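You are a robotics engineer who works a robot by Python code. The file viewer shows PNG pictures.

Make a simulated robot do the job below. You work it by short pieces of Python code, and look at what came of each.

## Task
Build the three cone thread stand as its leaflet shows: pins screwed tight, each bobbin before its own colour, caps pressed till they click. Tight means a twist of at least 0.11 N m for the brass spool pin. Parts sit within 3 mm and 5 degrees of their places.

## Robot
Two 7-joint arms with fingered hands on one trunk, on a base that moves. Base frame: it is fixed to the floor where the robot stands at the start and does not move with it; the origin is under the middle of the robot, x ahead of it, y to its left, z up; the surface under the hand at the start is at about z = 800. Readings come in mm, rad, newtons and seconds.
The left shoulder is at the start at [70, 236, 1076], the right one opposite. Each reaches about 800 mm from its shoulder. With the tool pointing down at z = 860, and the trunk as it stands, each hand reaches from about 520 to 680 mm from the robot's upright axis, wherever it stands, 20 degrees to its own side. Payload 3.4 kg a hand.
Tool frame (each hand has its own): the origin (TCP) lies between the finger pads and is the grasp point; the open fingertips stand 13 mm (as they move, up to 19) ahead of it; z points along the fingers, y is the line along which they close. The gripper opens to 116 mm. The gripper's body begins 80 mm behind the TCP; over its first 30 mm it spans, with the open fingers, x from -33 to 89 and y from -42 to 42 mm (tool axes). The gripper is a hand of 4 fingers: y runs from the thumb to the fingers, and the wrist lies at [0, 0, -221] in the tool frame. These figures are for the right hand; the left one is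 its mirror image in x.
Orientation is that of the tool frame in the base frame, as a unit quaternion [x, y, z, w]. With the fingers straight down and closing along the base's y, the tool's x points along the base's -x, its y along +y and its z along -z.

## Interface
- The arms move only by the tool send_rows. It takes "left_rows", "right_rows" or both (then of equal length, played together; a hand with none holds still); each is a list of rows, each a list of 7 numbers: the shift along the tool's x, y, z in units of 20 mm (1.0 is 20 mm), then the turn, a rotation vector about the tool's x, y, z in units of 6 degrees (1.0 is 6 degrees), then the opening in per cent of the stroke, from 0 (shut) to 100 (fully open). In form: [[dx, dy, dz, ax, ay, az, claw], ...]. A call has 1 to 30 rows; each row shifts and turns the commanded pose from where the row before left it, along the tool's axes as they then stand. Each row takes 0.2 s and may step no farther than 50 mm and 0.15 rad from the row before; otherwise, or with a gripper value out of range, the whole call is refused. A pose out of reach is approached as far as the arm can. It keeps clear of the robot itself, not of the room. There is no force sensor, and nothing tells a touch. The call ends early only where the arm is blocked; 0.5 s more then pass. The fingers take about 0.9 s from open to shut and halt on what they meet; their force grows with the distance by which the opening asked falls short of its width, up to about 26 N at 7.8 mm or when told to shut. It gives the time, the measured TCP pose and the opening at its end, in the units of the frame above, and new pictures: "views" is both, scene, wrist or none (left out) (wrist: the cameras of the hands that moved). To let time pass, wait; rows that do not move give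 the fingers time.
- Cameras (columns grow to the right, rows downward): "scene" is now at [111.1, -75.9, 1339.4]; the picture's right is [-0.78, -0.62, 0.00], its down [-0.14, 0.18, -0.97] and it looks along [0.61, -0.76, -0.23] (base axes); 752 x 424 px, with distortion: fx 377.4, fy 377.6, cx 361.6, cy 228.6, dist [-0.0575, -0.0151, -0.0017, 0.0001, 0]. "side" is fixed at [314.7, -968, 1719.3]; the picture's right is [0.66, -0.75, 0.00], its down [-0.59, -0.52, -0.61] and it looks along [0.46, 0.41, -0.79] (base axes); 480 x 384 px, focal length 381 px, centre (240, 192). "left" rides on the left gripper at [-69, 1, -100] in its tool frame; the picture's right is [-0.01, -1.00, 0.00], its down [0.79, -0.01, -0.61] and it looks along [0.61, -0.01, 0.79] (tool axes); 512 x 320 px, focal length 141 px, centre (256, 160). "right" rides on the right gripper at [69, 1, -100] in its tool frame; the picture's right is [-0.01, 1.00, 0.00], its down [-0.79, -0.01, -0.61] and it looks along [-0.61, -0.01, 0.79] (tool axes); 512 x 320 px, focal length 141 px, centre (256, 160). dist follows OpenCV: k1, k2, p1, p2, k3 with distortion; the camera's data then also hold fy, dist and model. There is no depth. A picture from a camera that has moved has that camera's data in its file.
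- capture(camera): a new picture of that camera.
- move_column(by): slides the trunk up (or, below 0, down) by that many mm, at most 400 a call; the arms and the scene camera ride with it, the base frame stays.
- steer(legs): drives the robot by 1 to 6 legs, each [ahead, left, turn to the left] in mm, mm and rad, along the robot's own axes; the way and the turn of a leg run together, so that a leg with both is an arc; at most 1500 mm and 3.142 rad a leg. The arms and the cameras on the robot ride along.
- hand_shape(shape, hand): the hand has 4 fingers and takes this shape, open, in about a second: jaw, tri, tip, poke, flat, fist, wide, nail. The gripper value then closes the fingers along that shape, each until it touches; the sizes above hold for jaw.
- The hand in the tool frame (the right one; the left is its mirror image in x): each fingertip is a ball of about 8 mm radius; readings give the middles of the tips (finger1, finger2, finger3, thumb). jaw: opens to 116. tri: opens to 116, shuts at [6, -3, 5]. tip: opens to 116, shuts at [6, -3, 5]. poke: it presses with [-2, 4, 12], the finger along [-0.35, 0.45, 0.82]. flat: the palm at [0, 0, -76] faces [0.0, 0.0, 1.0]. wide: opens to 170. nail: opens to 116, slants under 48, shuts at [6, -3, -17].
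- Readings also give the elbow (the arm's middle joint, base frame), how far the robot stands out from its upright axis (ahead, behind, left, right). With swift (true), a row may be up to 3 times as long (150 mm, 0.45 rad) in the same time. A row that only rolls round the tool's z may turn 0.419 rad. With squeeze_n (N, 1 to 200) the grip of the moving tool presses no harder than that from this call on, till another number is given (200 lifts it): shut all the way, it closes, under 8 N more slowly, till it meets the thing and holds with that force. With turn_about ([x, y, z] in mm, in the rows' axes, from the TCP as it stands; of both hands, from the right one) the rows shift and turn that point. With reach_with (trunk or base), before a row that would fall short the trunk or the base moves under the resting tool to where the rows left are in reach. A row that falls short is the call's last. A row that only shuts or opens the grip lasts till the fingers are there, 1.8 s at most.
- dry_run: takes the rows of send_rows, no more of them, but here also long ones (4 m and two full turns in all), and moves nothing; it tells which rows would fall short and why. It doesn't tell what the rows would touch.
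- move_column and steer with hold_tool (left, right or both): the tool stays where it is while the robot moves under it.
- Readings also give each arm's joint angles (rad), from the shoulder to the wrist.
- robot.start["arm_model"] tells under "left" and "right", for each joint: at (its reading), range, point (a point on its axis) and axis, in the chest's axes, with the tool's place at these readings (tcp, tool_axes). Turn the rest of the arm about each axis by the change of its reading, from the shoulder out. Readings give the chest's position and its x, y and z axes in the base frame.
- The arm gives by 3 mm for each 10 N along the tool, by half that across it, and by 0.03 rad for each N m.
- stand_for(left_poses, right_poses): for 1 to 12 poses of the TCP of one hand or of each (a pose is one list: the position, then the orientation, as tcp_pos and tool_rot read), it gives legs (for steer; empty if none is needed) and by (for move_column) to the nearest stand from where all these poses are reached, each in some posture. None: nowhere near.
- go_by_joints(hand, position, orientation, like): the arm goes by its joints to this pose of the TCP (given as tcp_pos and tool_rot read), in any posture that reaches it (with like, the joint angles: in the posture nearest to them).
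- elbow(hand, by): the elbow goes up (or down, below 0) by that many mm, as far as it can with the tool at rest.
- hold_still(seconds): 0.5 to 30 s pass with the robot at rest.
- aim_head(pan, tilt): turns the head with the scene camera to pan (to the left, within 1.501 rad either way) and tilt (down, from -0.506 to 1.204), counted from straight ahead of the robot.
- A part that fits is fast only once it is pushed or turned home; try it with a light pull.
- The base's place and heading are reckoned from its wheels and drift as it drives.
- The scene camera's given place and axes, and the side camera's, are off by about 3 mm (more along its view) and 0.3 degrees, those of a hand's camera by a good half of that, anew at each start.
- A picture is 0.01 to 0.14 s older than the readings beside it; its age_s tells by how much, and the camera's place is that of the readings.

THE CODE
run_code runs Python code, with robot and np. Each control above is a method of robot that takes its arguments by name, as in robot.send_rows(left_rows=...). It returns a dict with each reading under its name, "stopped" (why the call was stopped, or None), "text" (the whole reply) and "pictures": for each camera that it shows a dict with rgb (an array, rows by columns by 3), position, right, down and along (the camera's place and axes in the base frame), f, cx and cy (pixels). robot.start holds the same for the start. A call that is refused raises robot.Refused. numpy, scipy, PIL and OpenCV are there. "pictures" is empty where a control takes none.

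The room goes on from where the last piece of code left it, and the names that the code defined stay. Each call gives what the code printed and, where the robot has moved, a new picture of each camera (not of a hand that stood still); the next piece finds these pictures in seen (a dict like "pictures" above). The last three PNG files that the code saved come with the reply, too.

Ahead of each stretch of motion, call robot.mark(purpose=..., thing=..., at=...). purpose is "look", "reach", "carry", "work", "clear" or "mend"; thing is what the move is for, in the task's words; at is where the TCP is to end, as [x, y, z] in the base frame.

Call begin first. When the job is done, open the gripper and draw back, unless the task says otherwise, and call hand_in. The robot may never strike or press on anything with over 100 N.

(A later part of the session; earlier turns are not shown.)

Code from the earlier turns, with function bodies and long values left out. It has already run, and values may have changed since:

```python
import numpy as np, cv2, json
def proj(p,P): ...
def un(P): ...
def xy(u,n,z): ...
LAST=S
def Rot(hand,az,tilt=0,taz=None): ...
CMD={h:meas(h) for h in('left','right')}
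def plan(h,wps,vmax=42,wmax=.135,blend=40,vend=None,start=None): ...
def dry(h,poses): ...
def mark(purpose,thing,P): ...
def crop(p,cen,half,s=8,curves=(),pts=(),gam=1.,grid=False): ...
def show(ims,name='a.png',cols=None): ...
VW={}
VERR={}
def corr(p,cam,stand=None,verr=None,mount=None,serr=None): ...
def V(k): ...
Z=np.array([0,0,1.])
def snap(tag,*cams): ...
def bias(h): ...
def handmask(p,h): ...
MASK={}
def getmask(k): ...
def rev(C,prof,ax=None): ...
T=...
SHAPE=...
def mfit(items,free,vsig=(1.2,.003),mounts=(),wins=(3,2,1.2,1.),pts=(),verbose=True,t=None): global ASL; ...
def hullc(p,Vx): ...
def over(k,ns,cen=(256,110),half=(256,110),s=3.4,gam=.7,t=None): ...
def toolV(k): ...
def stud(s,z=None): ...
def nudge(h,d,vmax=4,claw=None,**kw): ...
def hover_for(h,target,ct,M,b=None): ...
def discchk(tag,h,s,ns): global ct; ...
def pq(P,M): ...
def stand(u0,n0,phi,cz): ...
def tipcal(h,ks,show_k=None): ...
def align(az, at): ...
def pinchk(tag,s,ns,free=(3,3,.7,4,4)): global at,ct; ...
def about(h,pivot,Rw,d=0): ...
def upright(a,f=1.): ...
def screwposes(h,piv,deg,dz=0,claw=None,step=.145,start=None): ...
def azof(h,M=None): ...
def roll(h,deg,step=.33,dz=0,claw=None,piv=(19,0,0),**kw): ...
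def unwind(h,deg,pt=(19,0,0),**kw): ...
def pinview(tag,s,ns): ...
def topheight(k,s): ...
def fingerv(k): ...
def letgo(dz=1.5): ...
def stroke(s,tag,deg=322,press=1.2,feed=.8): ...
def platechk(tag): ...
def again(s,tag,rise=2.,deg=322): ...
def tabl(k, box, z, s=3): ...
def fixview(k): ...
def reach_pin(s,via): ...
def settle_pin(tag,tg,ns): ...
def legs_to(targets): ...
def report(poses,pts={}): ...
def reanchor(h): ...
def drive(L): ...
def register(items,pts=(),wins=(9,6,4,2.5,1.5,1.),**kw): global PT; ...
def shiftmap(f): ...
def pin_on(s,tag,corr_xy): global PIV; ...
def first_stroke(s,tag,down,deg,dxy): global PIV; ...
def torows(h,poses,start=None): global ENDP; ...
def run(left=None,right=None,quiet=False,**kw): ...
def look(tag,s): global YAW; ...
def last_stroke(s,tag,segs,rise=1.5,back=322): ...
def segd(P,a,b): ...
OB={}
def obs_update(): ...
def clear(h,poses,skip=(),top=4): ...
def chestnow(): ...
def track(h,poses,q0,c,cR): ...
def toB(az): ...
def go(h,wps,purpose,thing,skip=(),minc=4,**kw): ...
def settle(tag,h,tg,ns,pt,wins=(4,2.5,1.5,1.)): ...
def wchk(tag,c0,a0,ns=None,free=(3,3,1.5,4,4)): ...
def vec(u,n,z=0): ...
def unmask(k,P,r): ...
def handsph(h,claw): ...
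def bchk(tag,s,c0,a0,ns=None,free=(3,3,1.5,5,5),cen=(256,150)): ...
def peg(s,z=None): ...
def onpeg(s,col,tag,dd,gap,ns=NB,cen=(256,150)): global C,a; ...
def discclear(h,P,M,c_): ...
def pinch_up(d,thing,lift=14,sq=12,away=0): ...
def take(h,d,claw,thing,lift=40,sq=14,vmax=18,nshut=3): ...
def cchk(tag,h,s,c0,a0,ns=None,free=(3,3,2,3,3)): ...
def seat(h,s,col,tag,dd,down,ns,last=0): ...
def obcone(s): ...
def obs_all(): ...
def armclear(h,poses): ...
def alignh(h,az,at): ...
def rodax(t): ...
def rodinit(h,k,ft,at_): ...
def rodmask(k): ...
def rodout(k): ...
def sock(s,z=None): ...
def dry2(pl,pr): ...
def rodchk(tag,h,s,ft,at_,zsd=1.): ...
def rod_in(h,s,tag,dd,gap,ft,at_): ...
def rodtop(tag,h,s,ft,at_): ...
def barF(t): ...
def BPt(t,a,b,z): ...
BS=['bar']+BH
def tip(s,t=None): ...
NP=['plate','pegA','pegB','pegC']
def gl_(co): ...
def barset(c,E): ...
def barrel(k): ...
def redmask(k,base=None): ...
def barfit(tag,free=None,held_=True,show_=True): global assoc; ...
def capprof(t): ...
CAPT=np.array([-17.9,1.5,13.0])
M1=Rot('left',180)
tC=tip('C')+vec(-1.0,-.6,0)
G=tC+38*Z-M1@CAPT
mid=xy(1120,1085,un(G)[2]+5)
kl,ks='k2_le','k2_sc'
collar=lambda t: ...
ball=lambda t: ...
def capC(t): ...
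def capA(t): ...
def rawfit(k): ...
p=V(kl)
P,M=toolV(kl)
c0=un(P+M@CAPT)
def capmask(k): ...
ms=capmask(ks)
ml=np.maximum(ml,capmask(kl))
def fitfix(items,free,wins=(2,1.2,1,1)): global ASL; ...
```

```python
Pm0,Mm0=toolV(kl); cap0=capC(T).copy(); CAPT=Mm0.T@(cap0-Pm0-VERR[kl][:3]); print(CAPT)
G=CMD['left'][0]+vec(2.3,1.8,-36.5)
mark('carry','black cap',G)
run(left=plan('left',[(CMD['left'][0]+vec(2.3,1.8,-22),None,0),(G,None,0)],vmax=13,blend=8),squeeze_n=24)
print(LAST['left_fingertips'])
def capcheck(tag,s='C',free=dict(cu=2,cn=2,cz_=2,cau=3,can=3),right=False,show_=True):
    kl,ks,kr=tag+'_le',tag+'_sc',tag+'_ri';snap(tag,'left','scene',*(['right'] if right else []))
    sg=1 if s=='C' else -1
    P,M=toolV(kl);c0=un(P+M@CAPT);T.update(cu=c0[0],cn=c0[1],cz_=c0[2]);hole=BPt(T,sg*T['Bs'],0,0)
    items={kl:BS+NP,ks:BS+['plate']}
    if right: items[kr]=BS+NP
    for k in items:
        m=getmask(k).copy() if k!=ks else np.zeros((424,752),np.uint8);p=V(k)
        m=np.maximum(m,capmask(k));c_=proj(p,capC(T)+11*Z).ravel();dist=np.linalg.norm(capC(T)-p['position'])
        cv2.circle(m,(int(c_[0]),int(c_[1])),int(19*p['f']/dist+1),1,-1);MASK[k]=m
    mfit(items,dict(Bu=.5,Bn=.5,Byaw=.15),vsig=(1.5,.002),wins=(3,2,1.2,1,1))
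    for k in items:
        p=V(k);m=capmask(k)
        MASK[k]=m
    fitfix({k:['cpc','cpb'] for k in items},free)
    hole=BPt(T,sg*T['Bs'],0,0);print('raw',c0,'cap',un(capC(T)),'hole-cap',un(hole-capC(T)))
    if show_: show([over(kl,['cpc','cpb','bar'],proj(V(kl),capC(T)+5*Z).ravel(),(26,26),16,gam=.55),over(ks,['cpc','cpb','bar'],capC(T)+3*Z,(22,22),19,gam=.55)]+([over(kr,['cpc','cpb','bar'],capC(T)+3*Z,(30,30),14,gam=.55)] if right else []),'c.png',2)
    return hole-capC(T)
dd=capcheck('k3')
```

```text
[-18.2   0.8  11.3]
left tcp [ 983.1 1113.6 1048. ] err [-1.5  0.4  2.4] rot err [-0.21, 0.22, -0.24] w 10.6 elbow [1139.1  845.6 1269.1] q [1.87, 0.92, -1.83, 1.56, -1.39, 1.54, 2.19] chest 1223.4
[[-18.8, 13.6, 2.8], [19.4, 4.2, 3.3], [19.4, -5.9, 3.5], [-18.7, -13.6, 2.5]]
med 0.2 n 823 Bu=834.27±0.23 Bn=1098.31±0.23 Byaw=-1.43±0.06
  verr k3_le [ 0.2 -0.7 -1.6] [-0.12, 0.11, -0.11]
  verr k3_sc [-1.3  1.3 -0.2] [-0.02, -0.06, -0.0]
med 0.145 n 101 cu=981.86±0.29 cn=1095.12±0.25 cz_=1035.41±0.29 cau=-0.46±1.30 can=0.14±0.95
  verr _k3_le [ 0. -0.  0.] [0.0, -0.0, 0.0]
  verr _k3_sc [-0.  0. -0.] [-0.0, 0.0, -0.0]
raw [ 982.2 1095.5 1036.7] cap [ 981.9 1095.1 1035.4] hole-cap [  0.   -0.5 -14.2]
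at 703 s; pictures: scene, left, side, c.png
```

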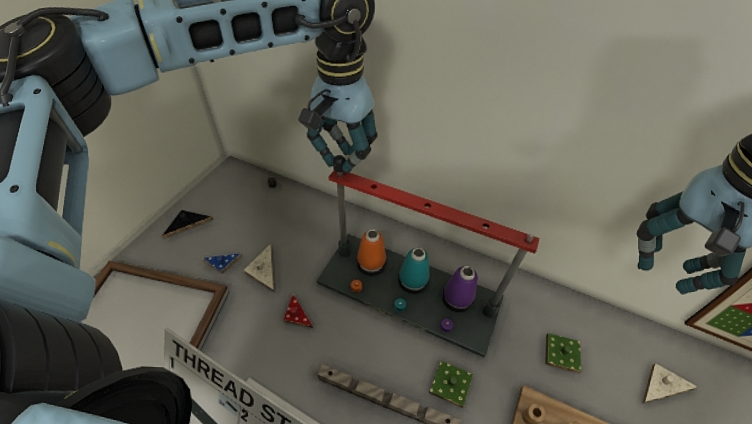

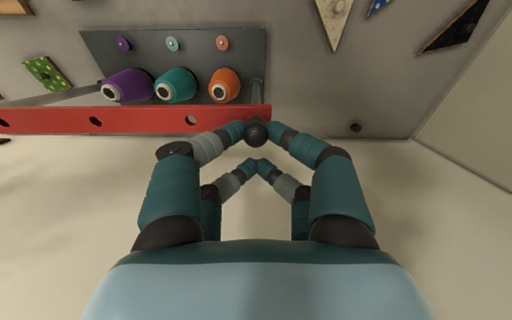

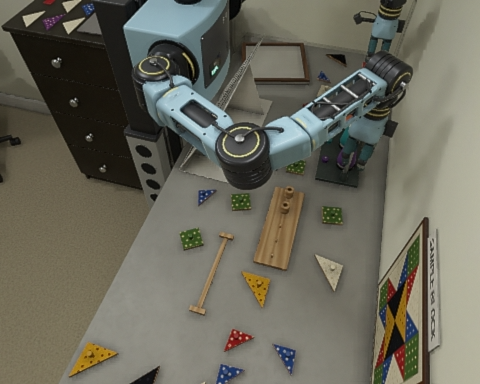

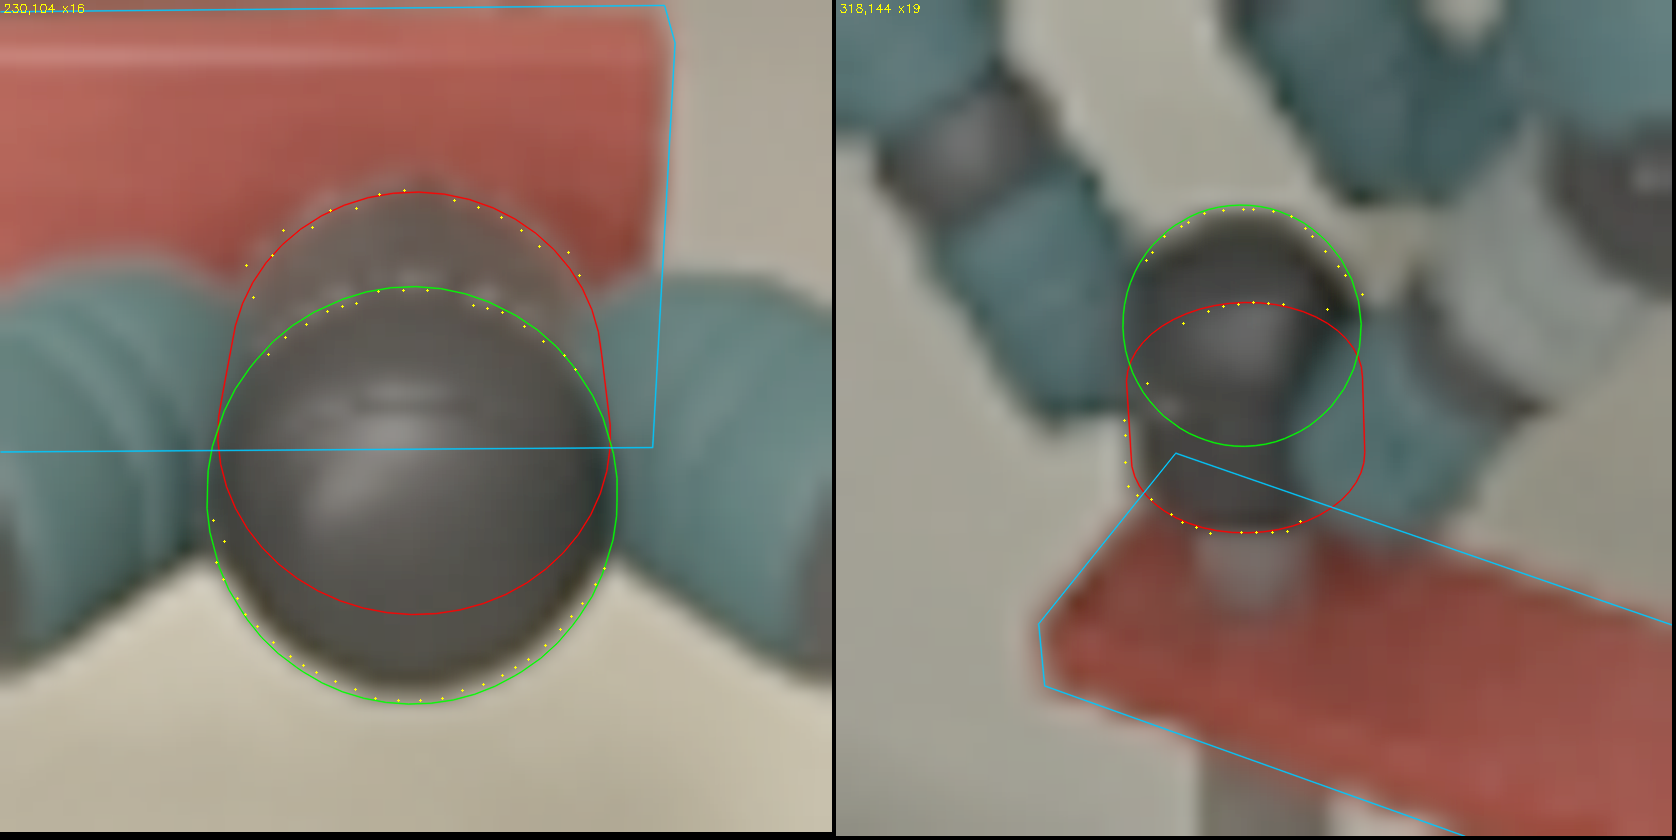

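```python
G=CMD['left'][0]+vec(0,-.4,-15)
mark('work','black cap',G)
run(left=plan('left',[(G,None,0)],vmax=3.5),squeeze_n=26)
print(LAST['left_fingertips'])
dd=capcheck('k4')
```

```text
left tcp [ 983.5 1112.4 1033.6] err [-1.2 -0.3  3. ] rot err [-0.16, 0.21, -0.2] w 10.7 elbow [1137.7  846.4 1263.7] q [1.85, 0.93, -1.84, 1.57, -1.41, 1.52, 2.2] chest 1223.1
[[-18.8, 13.6, 2.8], [19.4, 4.2, 3.3], [19.4, -5.9, 3.5], [-18.7, -13.6, 2.5]]
med 0.193 n 741 Bu=834.30±0.24 Bn=1097.84±0.23 Byaw=-1.48±0.06
  verr k4_le [-0.5 -0.1 -0. ] [-0.06, 0.17, -0.03]
  verr k4_sc [-0.9  1.4 -0.1] [-0.02, -0.06, -0.01]
med 0.12 n 101 cu=981.62±0.24 cn=1094.36±0.21 cz_=1022.86±0.35 cau=-0.43±1.11 can=-0.55±0.84
  verr _k4_le [0. 0. 0.] [-0.0, -0.0, 0.0]
  verr _k4_sc [ 0. -0. -0.] [0.0, 0.0, 0.0]
raw [ 982.6 1094.3 1022.3] cap [ 981.6 1094.4 1022.9] hole-cap [ 0.3 -0.3 -1.6]
at 705 s; pictures: scene, left, side, c.png
```

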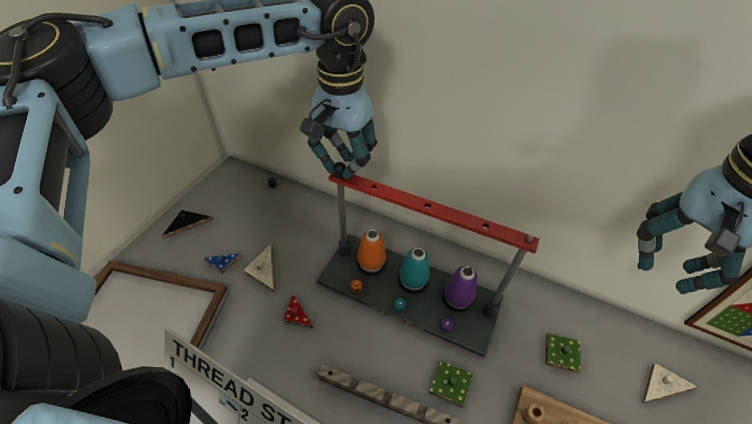

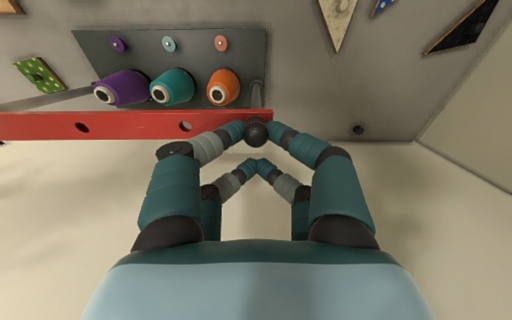

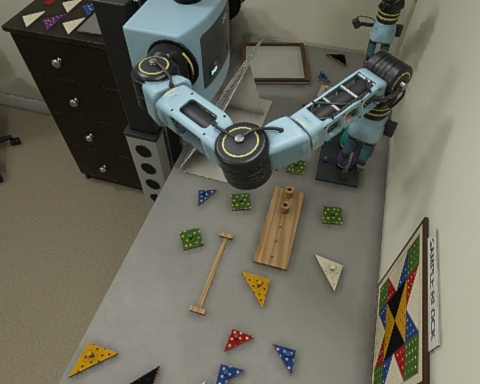

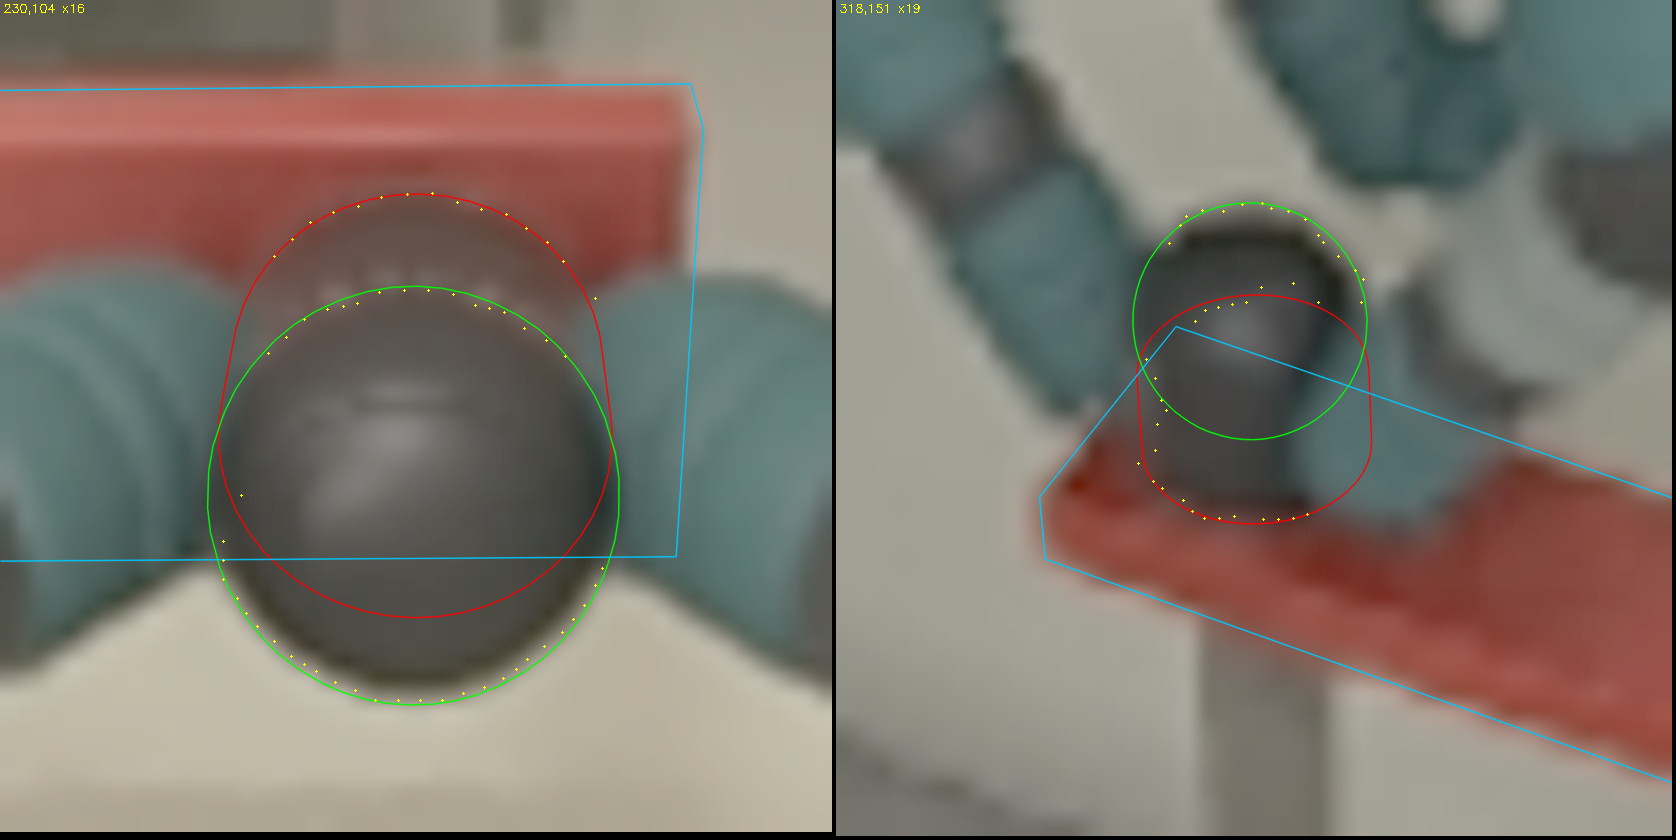

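```python
G=CMD['left'][0]+vec(0,0,-5)
mark('work','black cap',G)
ps=plan('left',[(G,None,0)],vmax=2.5);run(left=ps+[ps[-1]])
print(LAST['left_fingertips'])
dd=capcheck('k5')
```

```text
left tcp [ 982.9 1112.5 1034.7] err [-1.8 -0.2  9. ] rot err [-0.23, -0.0, -0.17] w 10.9 elbow [1138.8  847.  1264.1] q [1.84, 0.92, -1.84, 1.56, -1.4, 1.52, 2.19] chest 1222.9
[[-18.9, 13.0, 3.0], [19.4, 4.2, 3.3], [19.4, -5.9, 3.5], [-18.7, -13.6, 2.5]]
med 0.197 n 747 Bu=834.36±0.24 Bn=1097.72±0.23 Byaw=-1.49±0.06
  verr k5_le [-0.2 -0.4 -1.7] [-0.15, 0.11, -0.06]
  verr k5_sc [-1.2  1.7 -0.2] [0.01, -0.05, -0.0]
med 0.149 n 98 cu=981.65±0.24 cn=1094.54±0.22 cz_=1022.65±0.36 cau=0.07±1.13 can=-0.43±0.88
  verr _k5_le [0. 0. 0.] [-0.0, -0.0, 0.0]
  verr _k5_sc [ 0. -0. -0.] [0.0, 0.0, 0.0]
raw [ 982.  1094.4 1023.4] cap [ 981.7 1094.5 1022.6] hole-cap [ 0.3 -0.7 -1.4]
at 706 s; pictures: scene, side, c.png
```

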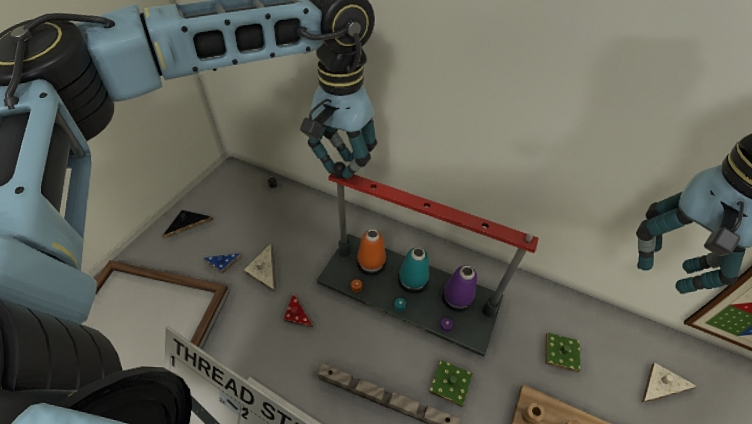

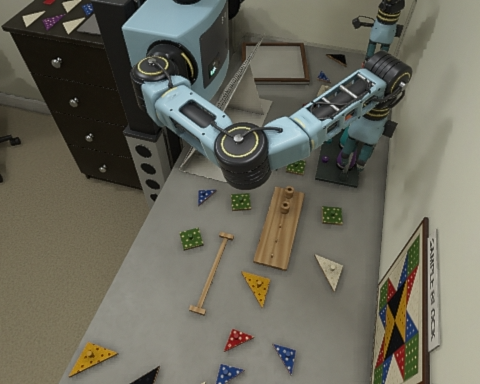

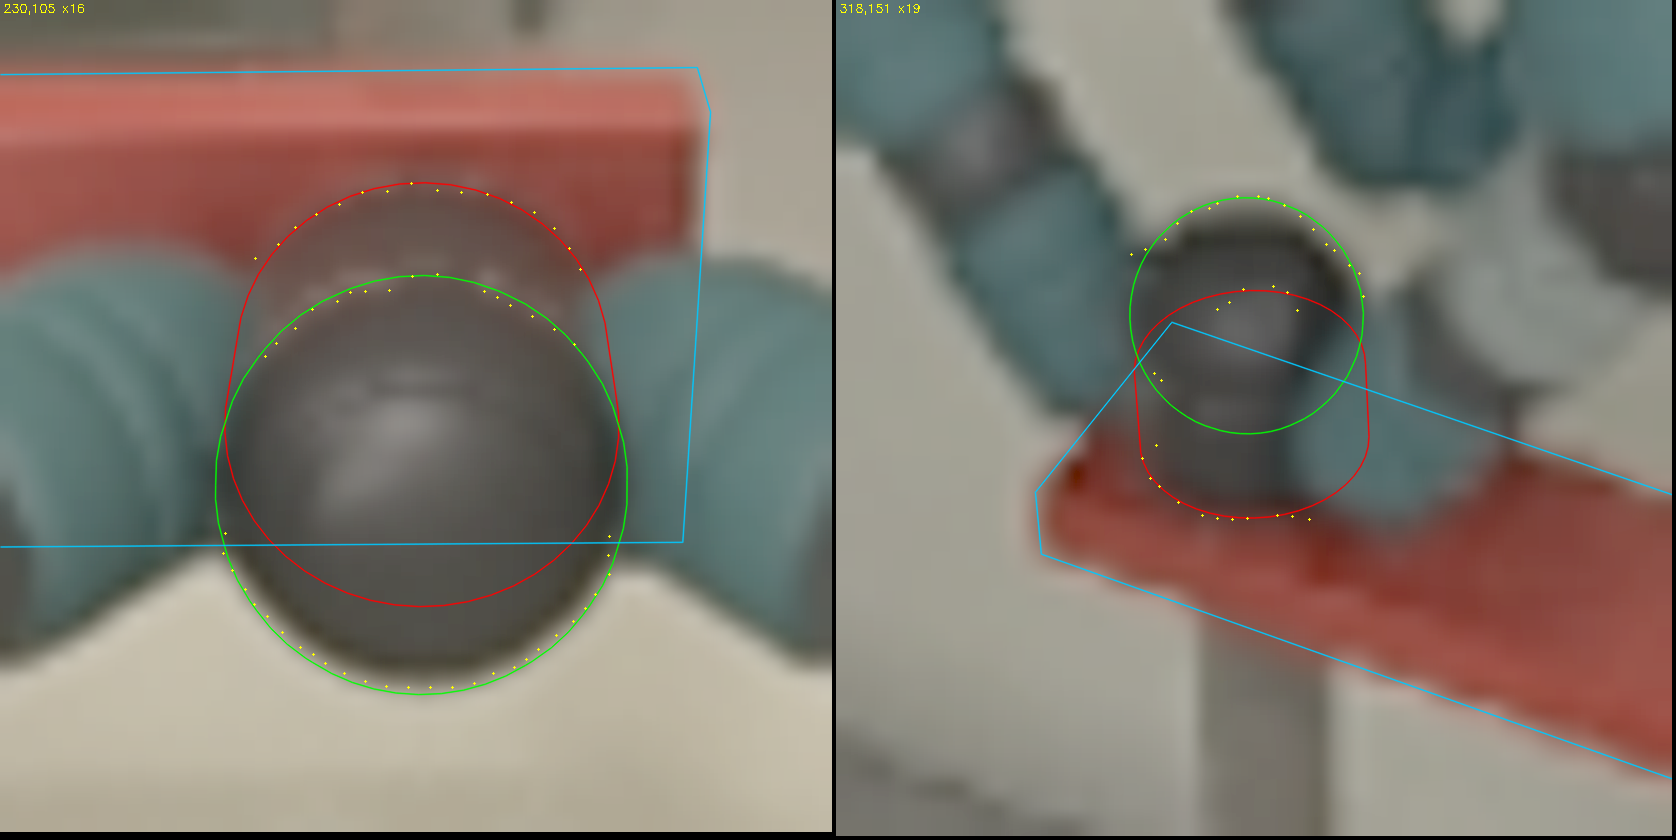

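```python
kl,ks='k2_le','k2_sc'
P,M=toolV(kl)
def ballpts(C,r): return rev(C,[(r*np.cos(w),r*np.sin(w)) for w in np.radians(np.arange(-84,89,8))])
ims=[]
Pc=P+VERR[kl][:3]
for k in (kl,ks):
    p=V(k);cs=[]
    for y_,z_ in ((18.3,4.5),(-16.7,4.5)):
        cs.append(hullc(p,ballpts(Pc+M@np.array([-19,y_,z_]),8)))
    cs.append(hullc(p,rev(cap0,collar(T))))
    ims.append(crop(p,proj(p,cap0+8*Z).ravel(),(36,24) if k==kl else (24,16),12 if k==kl else 18,gam=.55,curves=cs))
show(ims,'c.png',2)
print(un(Pc),un(cap0))
```

```text
[ 980.7 1110.9 1082.1] [ 979.8 1092.8 1070.7]
at 706 s; pictures: c.png
```

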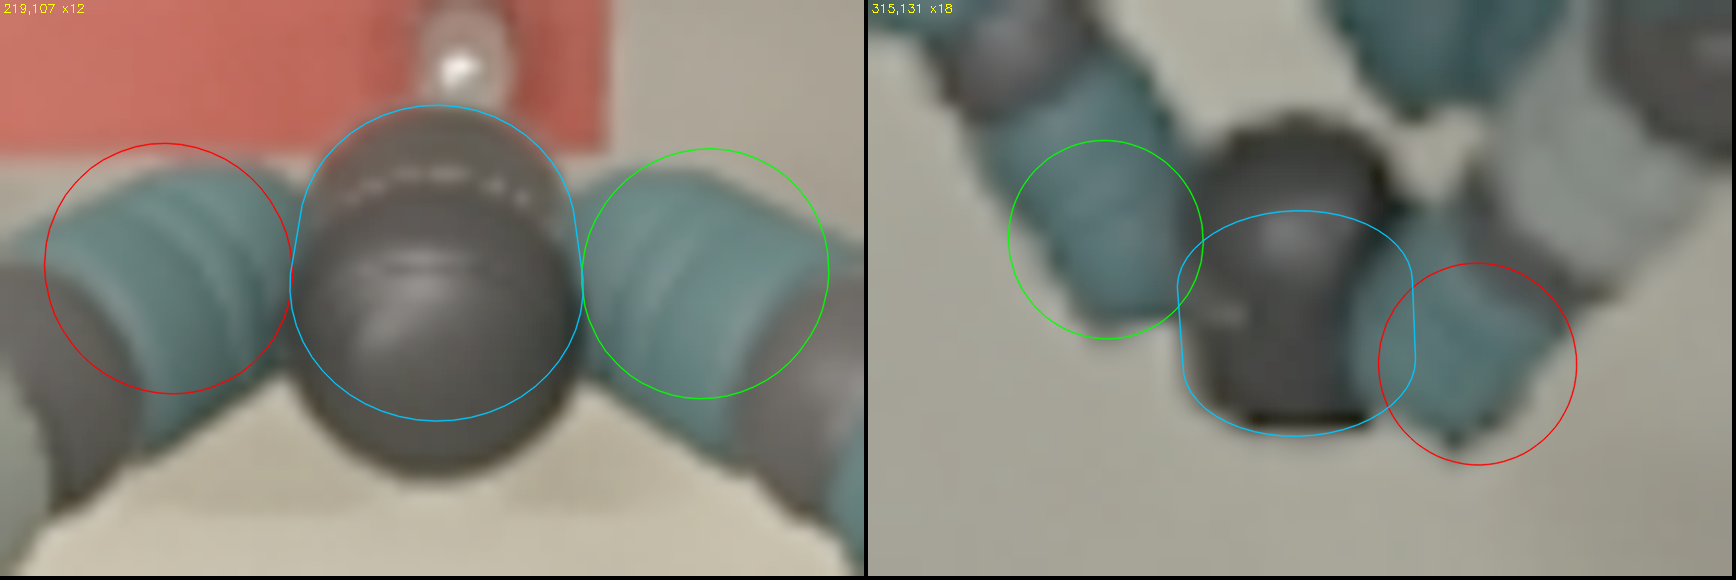

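```python
G=CMD['left'][0]+vec(0,0,-3.5)
mark('work','black cap',G)
ps=plan('left',[(G,None,0)],vmax=2.5);run(left=ps+[ps[-1]])
print(LAST['left_fingertips'])
dd=capcheck('k6')
```

```text
left tcp [ 982.3 1111.9 1033.7] err [-2.4 -0.8 11.4] rot err [-0.23, -0.15, -0.27] w 11.3 elbow [1137.8  846.7 1263.3] q [1.84, 0.92, -1.84, 1.55, -1.4, 1.52, 2.19] chest 1222.9
[[-18.9, 13.0, 3.0], [19.4, 4.2, 3.3], [19.4, -5.9, 3.5], [-18.7, -13.6, 2.5]]
med 0.116 n 754 Bu=833.72±0.24 Bn=1097.55±0.24 Byaw=-1.52±0.06
  verr k6_le [-0.3  0.5 -1.7] [-0.14, 0.22, -0.16]
  verr k6_sc [-0.5  1.2 -0.1] [-0.05, -0.01, 0.01]
med 0.162 n 102 cu=980.60±0.23 cn=1094.51±0.21 cz_=1022.46±0.36 cau=0.46±1.08 can=-0.14±0.88
  verr _k6_le [ 0. -0.  0.] [0.0, -0.0, 0.0]
  verr _k6_sc [-0.  0. -0.] [-0.0, 0.0, -0.0]
raw [ 981.3 1093.7 1022.4] cap [ 980.6 1094.5 1022.5] hole-cap [ 0.7 -0.9 -1.2]
at 707 s; pictures: scene, side, c.png
```

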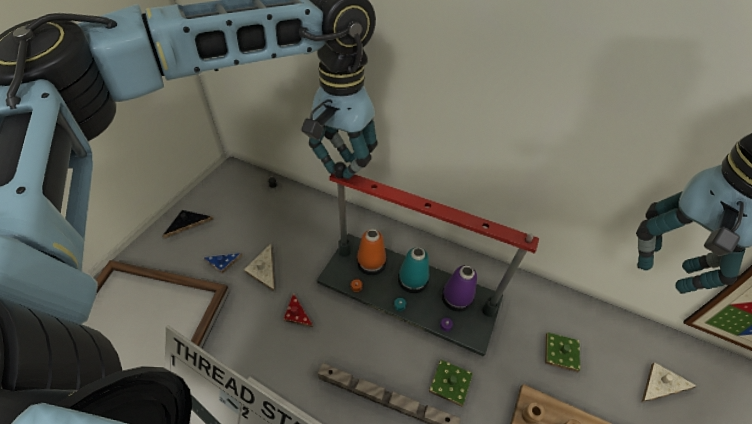

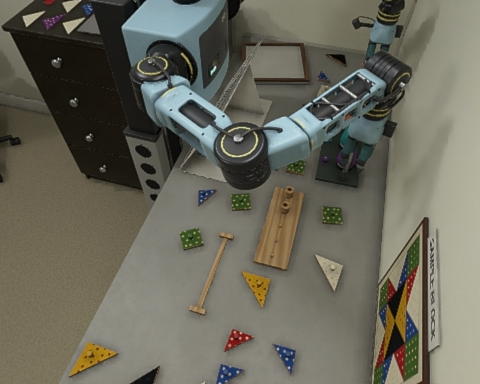

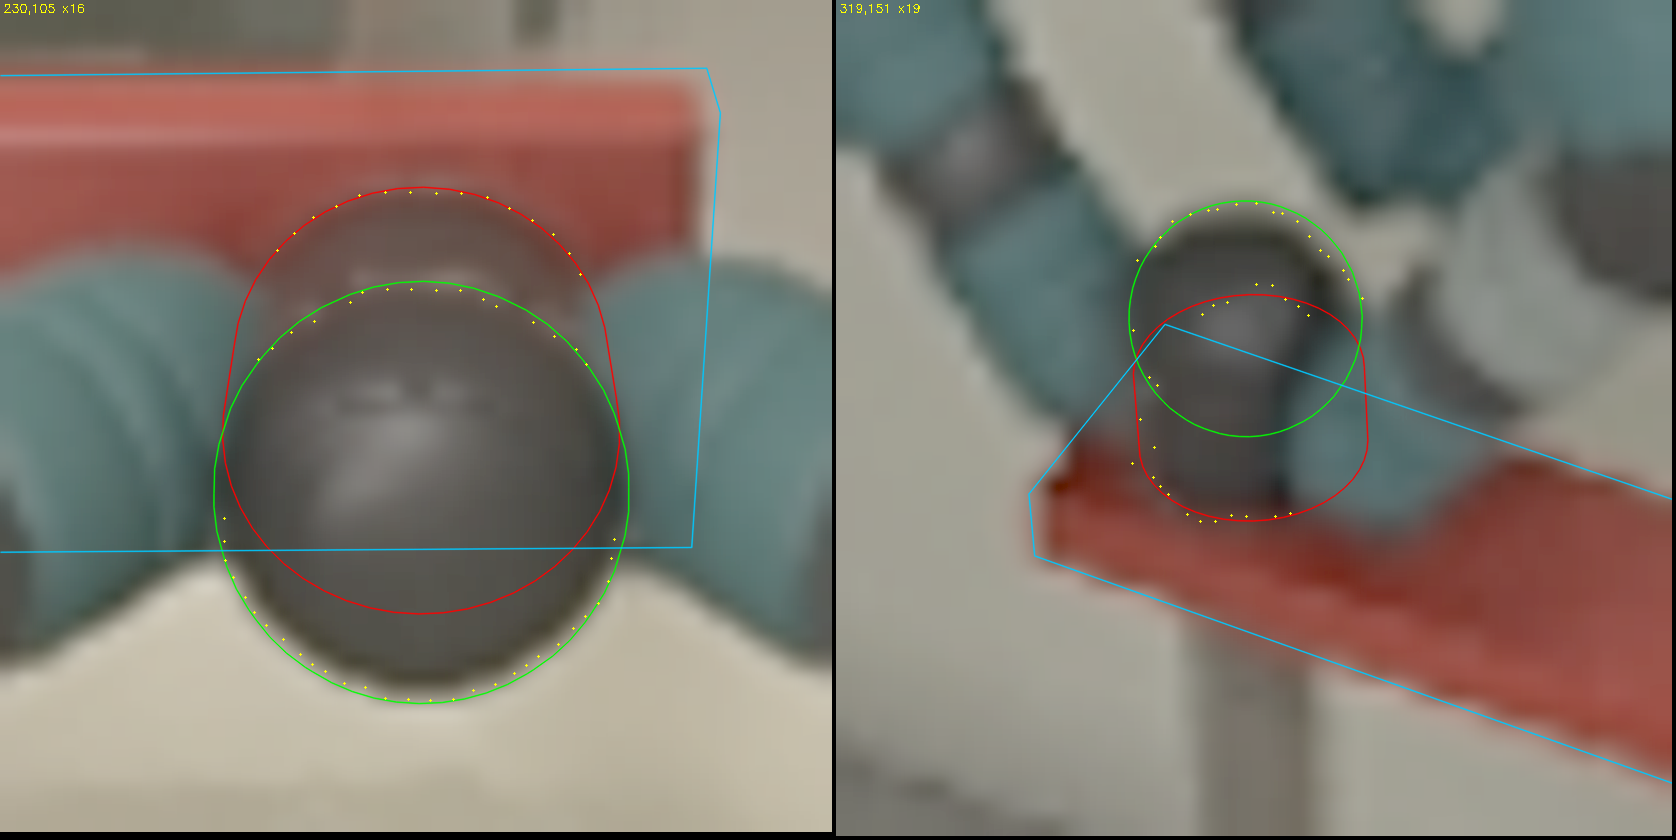

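```python
print(un(CMD['left'][0]))
G=CMD['left'][0]+vec(-.6,0,14.5)
mark('work','black cap',G)
ps=plan('left',[(G,None,0)],vmax=4.5);run(left=ps+[ps[-1]])
print(LAST['left_fingertips'])
def barz(tag,s='C'):
    kl,ks=tag+'_le',tag+'_sc';t=dict(T)
    keep={k:MASK[k] for k in (kl,ks)}
    for k in (kl,ks):
        p=V(k);m=(handmask(VW[k][0],'left') if k==kl else np.zeros((424,752),np.uint8));m=np.maximum(m,capmask(k));c_=proj(p,capC(T)+11*Z).ravel();dist=np.linalg.norm(capC(T)-p['position'])
        cv2.circle(m,(int(c_[0]),int(c_[1])),int(19*p['f']/dist+1),1,-1);MASK[k]=m;VERR[k]=np.zeros(6)
    mfit({kl:BS+NP,ks:BS+['plate']},dict(Bu=1,Bn=1,Byaw=.3,Bz=3,Bp=1,Br=1),vsig=(1.5,.002),wins=(3,2,1.2,1,1),t=t)
    MASK.update(keep)
    fitfix({k:['cpc','cpb'] for k in (kl,ks)},dict(cu=2,cn=2,cz_=2,cau=3,can=3))
    print(tag,'holes',un(BPt(t,-t['Bs'],0,0)),un(BPt(t,t['Bs'],0,0)),'cap',un(capC(T)));return t
dd=capcheck('k7',show_=False);t7=barz('k7')
show([crop(V(k),tip('C')-8*Z,(24,30),12,gam=.55) for k in ('k6_sc','k7_sc')]+[crop(V(k),(256,118),(24,30),12,gam=.55) for k in ('k6_le','k7_le')],'c.png',4)
```

```text
[ 984.7 1112.8 1022.3]
left tcp [ 983.  1111.1 1038.4] err [-1.1 -1.6  1.7] rot err [-0.17, 0.35, -0.24] w 10.9 elbow [1138.1  847.2 1266.2] q [1.85, 0.93, -1.83, 1.57, -1.41, 1.53, 2.2] chest 1222.1
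[[-19.6, 13.8, 3.6], [19.4, 4.2, 3.3], [19.4, -5.9, 3.5], [-19.5, -13.0, 3.0]]
med 0.193 n 751 Bu=833.59±0.23 Bn=1097.76±0.23 Byaw=-1.30±0.06
  verr k7_le [ 0.5  1.2 -3.6] [-0.1, 0.41, -0.08]
  verr k7_sc [-1.3  1.4 -2.6] [-0.12, -0.04, 0.09]
med 0.147 n 101 cu=981.24±0.22 cn=1094.48±0.21 cz_=1023.34±0.34 cau=0.06±1.04 can=0.56±0.85
  verr _k7_le [-0.  0.  0.] [-0.0, 0.0, -0.0]
  verr _k7_sc [ 0. -0.  0.] [0.0, -0.0, 0.0]
raw [ 982.1 1093.  1027. ] cap [ 981.2 1094.5 1023.3] hole-cap [-0.  -0.1 -2.1]
med 0.109 n 754 Bu=833.57±0.28 Bn=1097.33±0.29 Byaw=-1.44±0.08 Bz=1022.77±0.39 Bp=0.61±0.12 Br=0.76±0.50
  verr k7_le [-0.   0.5 -1.2] [-0.13, 0.14, -0.06]
  verr k7_sc [-1.   1.2 -0.1] [-0.03, -0.06, -0.01]
med 0.135 n 101 cu=981.13±0.25 cn=1094.19±0.21 cz_=1025.34±0.33 cau=0.12±1.16 can=0.81±0.87
  verr _k7_le [-0.  0.  0.] [-0.0, 0.0, -0.0]
  verr _k7_sc [ 0. -0. -0.] [0.0, -0.0, 0.0]
k7 holes [ 685.9 1101.  1021.2] [ 981.2 1093.6 1024.3] cap [ 981.1 1094.2 1025.3]
at 709 s; pictures: scene, left, side
```

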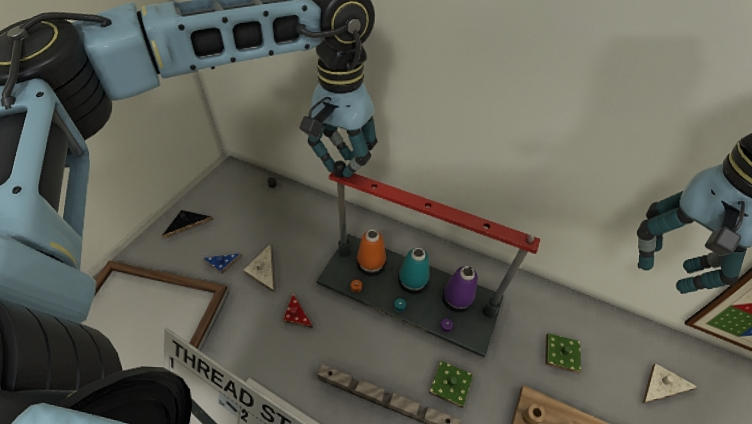

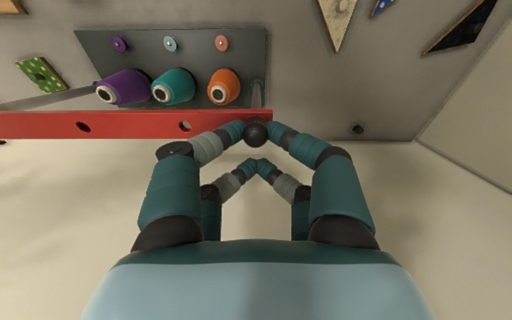

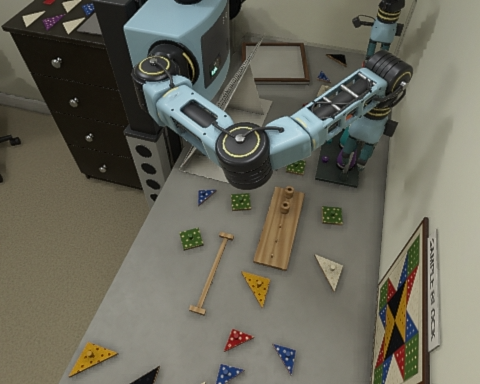

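```python
show([crop(V(k),(341,180),(24,24),14,gam=.55) for k in ('k6_sc','k7_sc')]+[crop(V(k),(256,118),(24,24),14,gam=.55) for k in ('k6_le','k7_le')],'c.png',2)
```

```text
at 709 s; pictures: c.png
```

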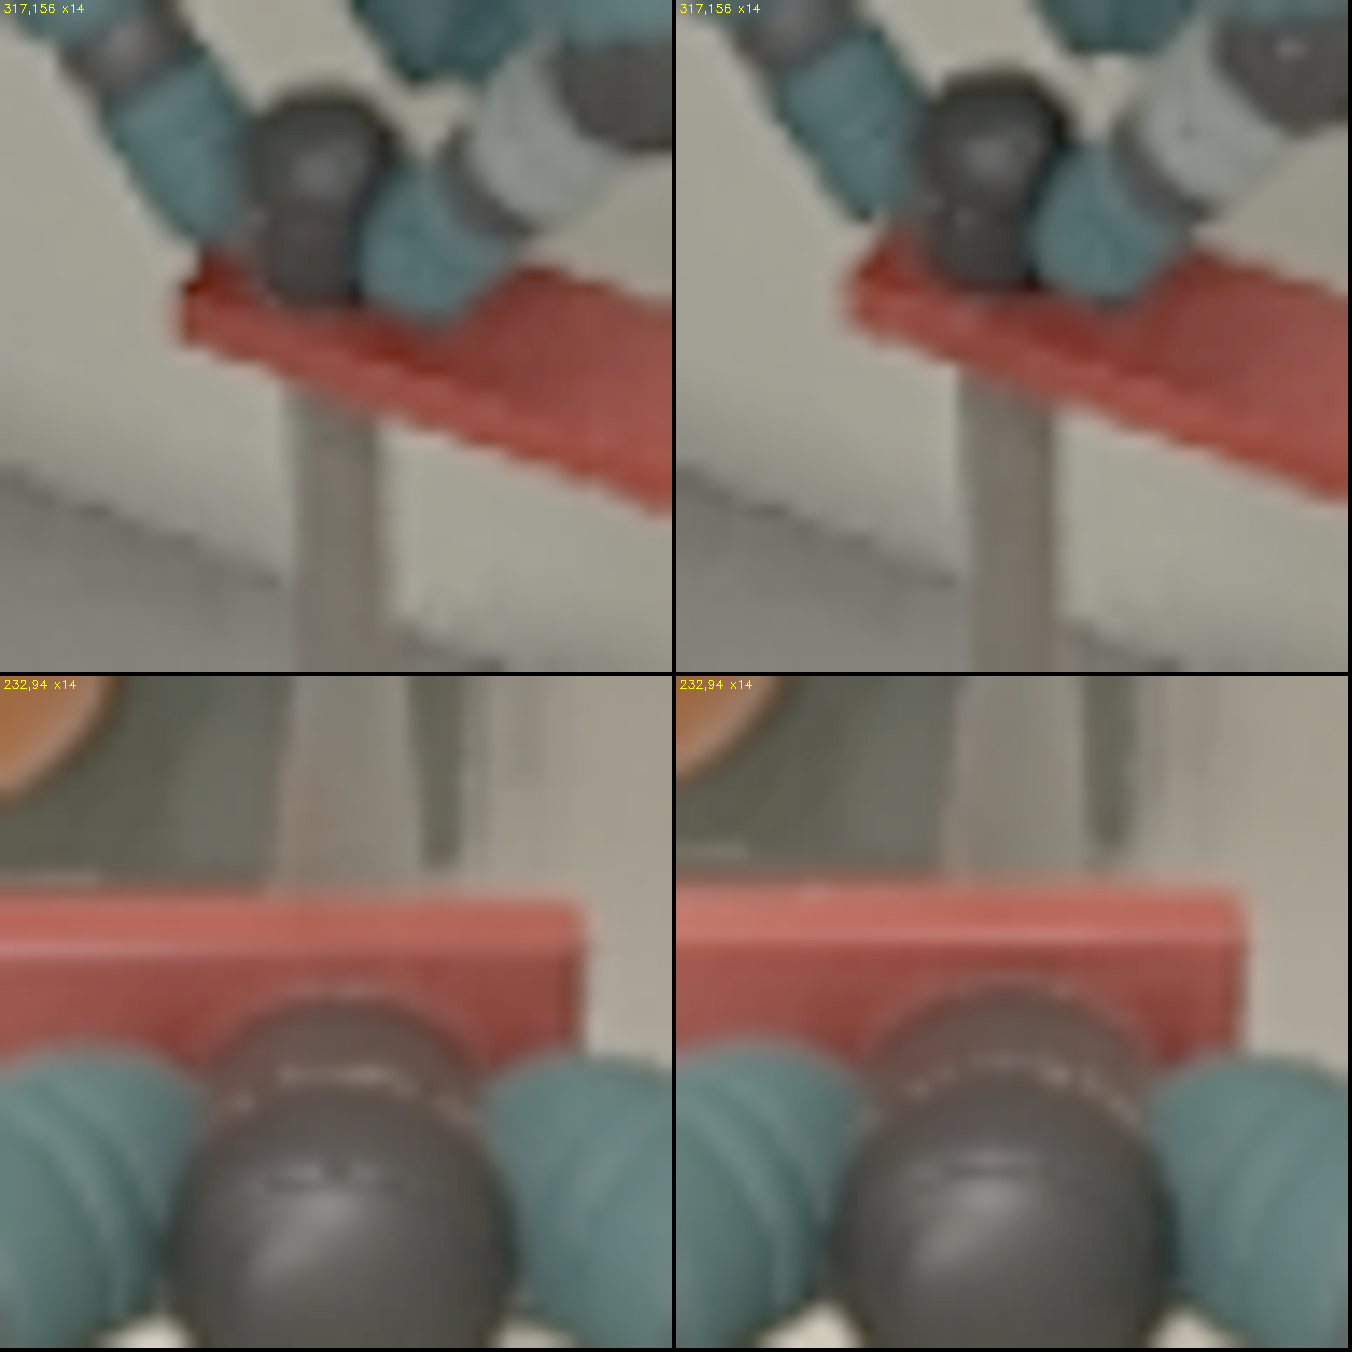

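```python
G=CMD['left'][0]+vec(0,.3,-7)
mark('work','black cap',G)
ps=plan('left',[(G,None,0)],vmax=4.5);run(left=ps)
capcheck('k8',show_=False);t8=barz('k8')
# plan to cap 2 (nothing moves)
print(list(OB))
c2=xy(T['k2u'],T['k2n'],801.35);print(un(c2))
PIN2=np.array([-19.0,.5,4.8])
for tl in (44,47,50,53):
    M2=Rot('left',180,tl);G2=c2+10.3*Z-M2@PIN2
    hs=handsph('left',26);W=G2+hs[:,:3]@M2.T;w=np.array([un(x) for x in W])
    hs0=handsph('left',0);W0=G2+hs0[:,:3]@M2.T;w0=np.array([un(x) for x in W0])
    print(tl,un(G2),'table',np.sort(w[:,2]-hs[:,3]-801.35)[:6].round(1),'wall',(1231-w[:,1]-hs[:,3]).min().round(1),(1231-w0[:,1]-hs0[:,3]).min().round(1))
```

```text
left tcp [ 981.9 1113.2 1034.8] err [-2.1  0.   5.1] rot err [-0.24, 0.34, -0.25] w 11.0 elbow [1140.4  844.4 1265.8] q [1.84, 0.93, -1.83, 1.57, -1.41, 1.52, 2.2] chest 1223.2
med 0.182 n 757 Bu=833.33±0.24 Bn=1097.83±0.23 Byaw=-1.37±0.05
  verr k8_le [ 0.2 -0.6 -1.5] [-0.07, 0.21, -0.12]
  verr k8_sc [-0.9  1.2 -0.9] [-0.05, -0.08, -0.03]
med 0.147 n 100 cu=980.31±0.21 cn=1094.53±0.20 cz_=1022.74±0.35 cau=0.02±1.03 can=-0.34±0.85
  verr _k8_le [0. 0. 0.] [-0.0, -0.0, 0.0]
  verr _k8_sc [-0. -0. -0.] [0.0, 0.0, 0.0]
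raw [ 981.  1095.1 1023.4] cap [ 980.3 1094.5 1022.7] hole-cap [ 0.7 -0.2 -1.5]
med 0.168 n 759 Bu=833.16±0.28 Bn=1097.83±0.29 Byaw=-1.37±0.09 Bz=1020.85±0.36 Bp=0.16±0.13 Br=1.16±0.51
  verr k8_le [ 0.1 -0.7 -1.3] [-0.07, 0.18, -0.1]
  verr k8_sc [-1.2  1.3 -0.8] [-0.04, -0.08, -0.02]
med 0.148 n 101 cu=980.25±0.21 cn=1094.56±0.20 cz_=1022.78±0.34 cau=0.24±1.03 can=-0.24±0.85
  verr _k8_le [-0.  0.  0.] [-0.0, -0.0, -0.0]
  verr _k8_sc [ 0. -0. -0.] [0.0, 0.0, 0.0]
k8 holes [ 685.5 1101.4 1020.4] [ 980.8 1094.3 1021.3] cap [ 980.3 1094.6 1022.8]
['pinA', 'pinC', 'pinB', 'wC', 'wA', 'wB', 'sockA', 'sockC', 'leaf', 'leaf2', 'strut', 'coneB', 'coneA', 'endwall', 'coneC', 'rodC', 'rodA', 'bar']
[1237.3 1194.8  801.4]
44 [1237.8 1205.1  828.3] table [ 2.2  2.2  7.7  7.7 13.2 13.2] wall 0.8 0.8
47 [1237.8 1204.2  828.8] table [ 2.2  2.2  7.4  7.4 12.5 12.5] wall 2.2 2.2
50 [1237.8 1203.3  829.3] table [ 2.2  2.2  7.   7.  11.9 11.9] wall 3.7 3.7
53 [1237.8 1202.4  829.7] table [ 2.2  2.2  6.7  6.7 11.1 11.1] wall 5.2 5.2
at 710 s; pictures: scene, left, side
```

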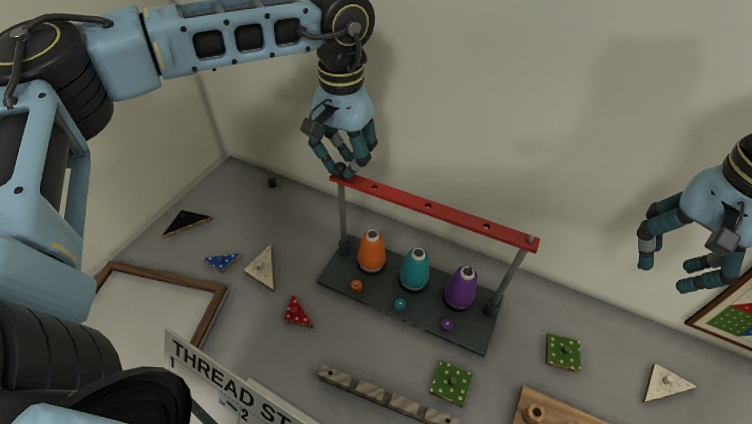

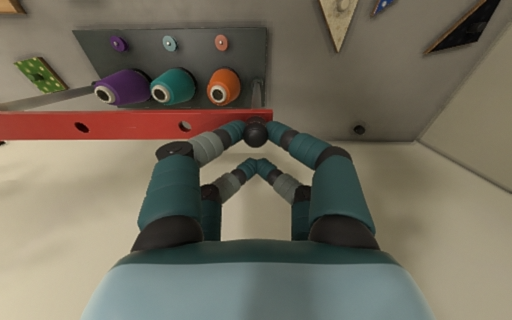

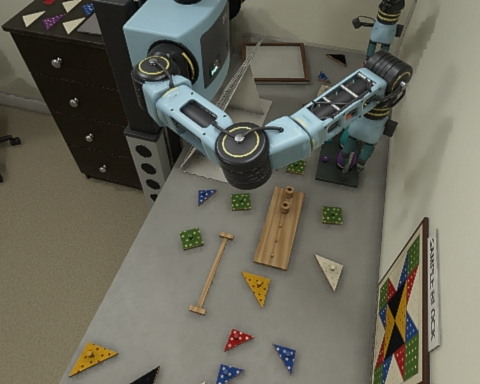

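```python
M2=Rot('left',180,52);G2=c2+10.3*Z-M2@PIN2
H2=G2-M2[:,2]*30+14*Z;print(un(G2),un(H2))
P0,M0=CMD['left'];P1=P0+vec(-1,0,4)
ps0=[(P1,M0,0),(P1+.3*Z,M0,26),(P1+1*Z,M0,28)]
Mmid=Rot('left',180,14)
wps=[(P1+38*Z,M0,28),(xy(1120,1135,1055),Mmid,28),(xy(1215,1165,905),Rot('left',180,46),28),(H2,M2,28)]
ps=plan('left',wps,vmax=40,blend=45,start=ps0[-1]);print(len(ps))
clear('left',ps,['bar','rodC']);clear('left',ps[3:]);armclear('left',ps);print(dry('left',ps0+ps+[(G2,M2,28)])[:400])
for p_ in ps: print(un(p_[0]),end=' ')
```

```text
[1237.8 1202.7  829.6] [1237.8 1179.   862. ]
13
 clear [('wall', (30.3, 12, [19.0, -24.0, 5.0])), ('endwall', (94.3, 12, [-19.0, -52.0, -48.0])), ('coneC', (134.4, 0, [-19.0, 24.0, 5.0])), ('pinC', (164.5, 0, [-19.0, 24.0, 5.0]))]
 clear [('wall', (30.3, 9, [19.0, -24.0, 5.0])), ('bar', (44.2, 0, [-19.0, 24.0, 5.0])), ('rodC', (50.0, 0, [-19.0, 29.0, -4.0])), ('endwall', (94.3, 9, [-19.0, -52.0, -48.0]))]
 arm [('leaf', (99, 12, 3)), ('endwall', (105, 12, 15)), ('strut', (121, 12, 1))] max ik err 0.02 end q [0.94, 1.29, -1.51, 1.23, -1.11, 0.1, 1.09] elbow [1194.9  751.1 1162.3]
every row is in reach
left fingertips at the last pose, as now bent (base frame): [[1610.0, -570.0, 812.0], [1630.0, -588.0, 842.0], [1639.0, -584.0, 842.0], [1635.0, -559.0, 812.0]]
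[ 983.1 1113.2 1049.5] [ 998.  1115.6 1066.6] [1026.7 1120.1 1066.3] [1063.  1125.9 1061.9] [1097.8 1131.7 1055.3] [1126.3 1137.7 1038.4] [1147.9 1143.8 1010.9] [1167.5 1150.   980.1] [1187.  1156.2  949.2] [1205.2 1162.3  920. ] [1222.5 1169.8  890.7] [1232.8 1176.   871.5] [1237.8 1179.   862. ]
at 710 s; pictures: scene, side
```

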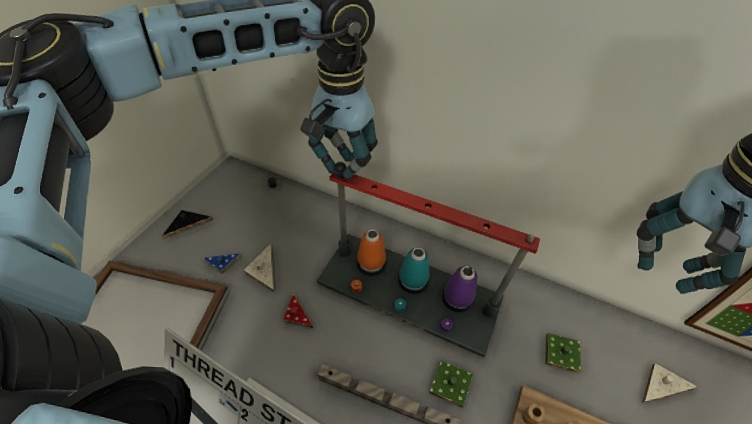

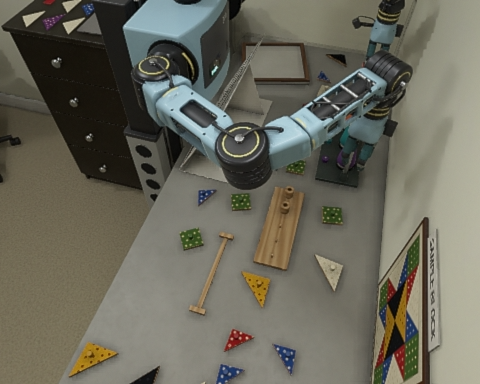

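```python
mark('clear','black cap',P1+30*Z)
wps=[(P1+52*Z,M0,28),(xy(1120,1135,1062),Mmid,28),(xy(1215,1165,905),Rot('left',180,46),28),(H2,M2,28)]
ps=plan('left',wps,vmax=40,blend=30,start=ps0[-1]);print([un(p_[0]).tolist() for p_ in ps[:4]])
run(left=ps0,quiet=True);print(LAST['left_fingertips'])
mark('reach','black cap',H2)
run(left=ps)
snap('m0','left','scene')
show([crop(V('m0_le'),(256,130),(110,80),5,gam=.6),crop(V('m0_sc'),c2,(50,50),8,gam=.6)],'c.png',2)
```

```text
[[983.0576896721499, 1113.1747745004266, 1050.221572571585], [988.1110582479862, 1113.9801567700556, 1076.0789650767938], [1016.7808737981067, 1118.5494180006754, 1079.826232842174], [1054.676633836963, 1124.5890671518082, 1073.2815287060193]]
[[-18.7, 25.9, 4.8], [19.5, 24.8, 5.0], [19.2, -23.7, 5.3], [-19.6, -23.5, 4.9]]
left tcp [1236.6 1179.4  864.4] err [-1.1  0.4  2.3] rot err [0.03, 0.21, -0.15] w 32.1 elbow [1190.1  749.9 1164.1] q [0.98, 1.3, -1.56, 1.24, -1.0, 0.09, 1.0] chest 1223.0
at 716 s; pictures: scene, left, side, c.png
```

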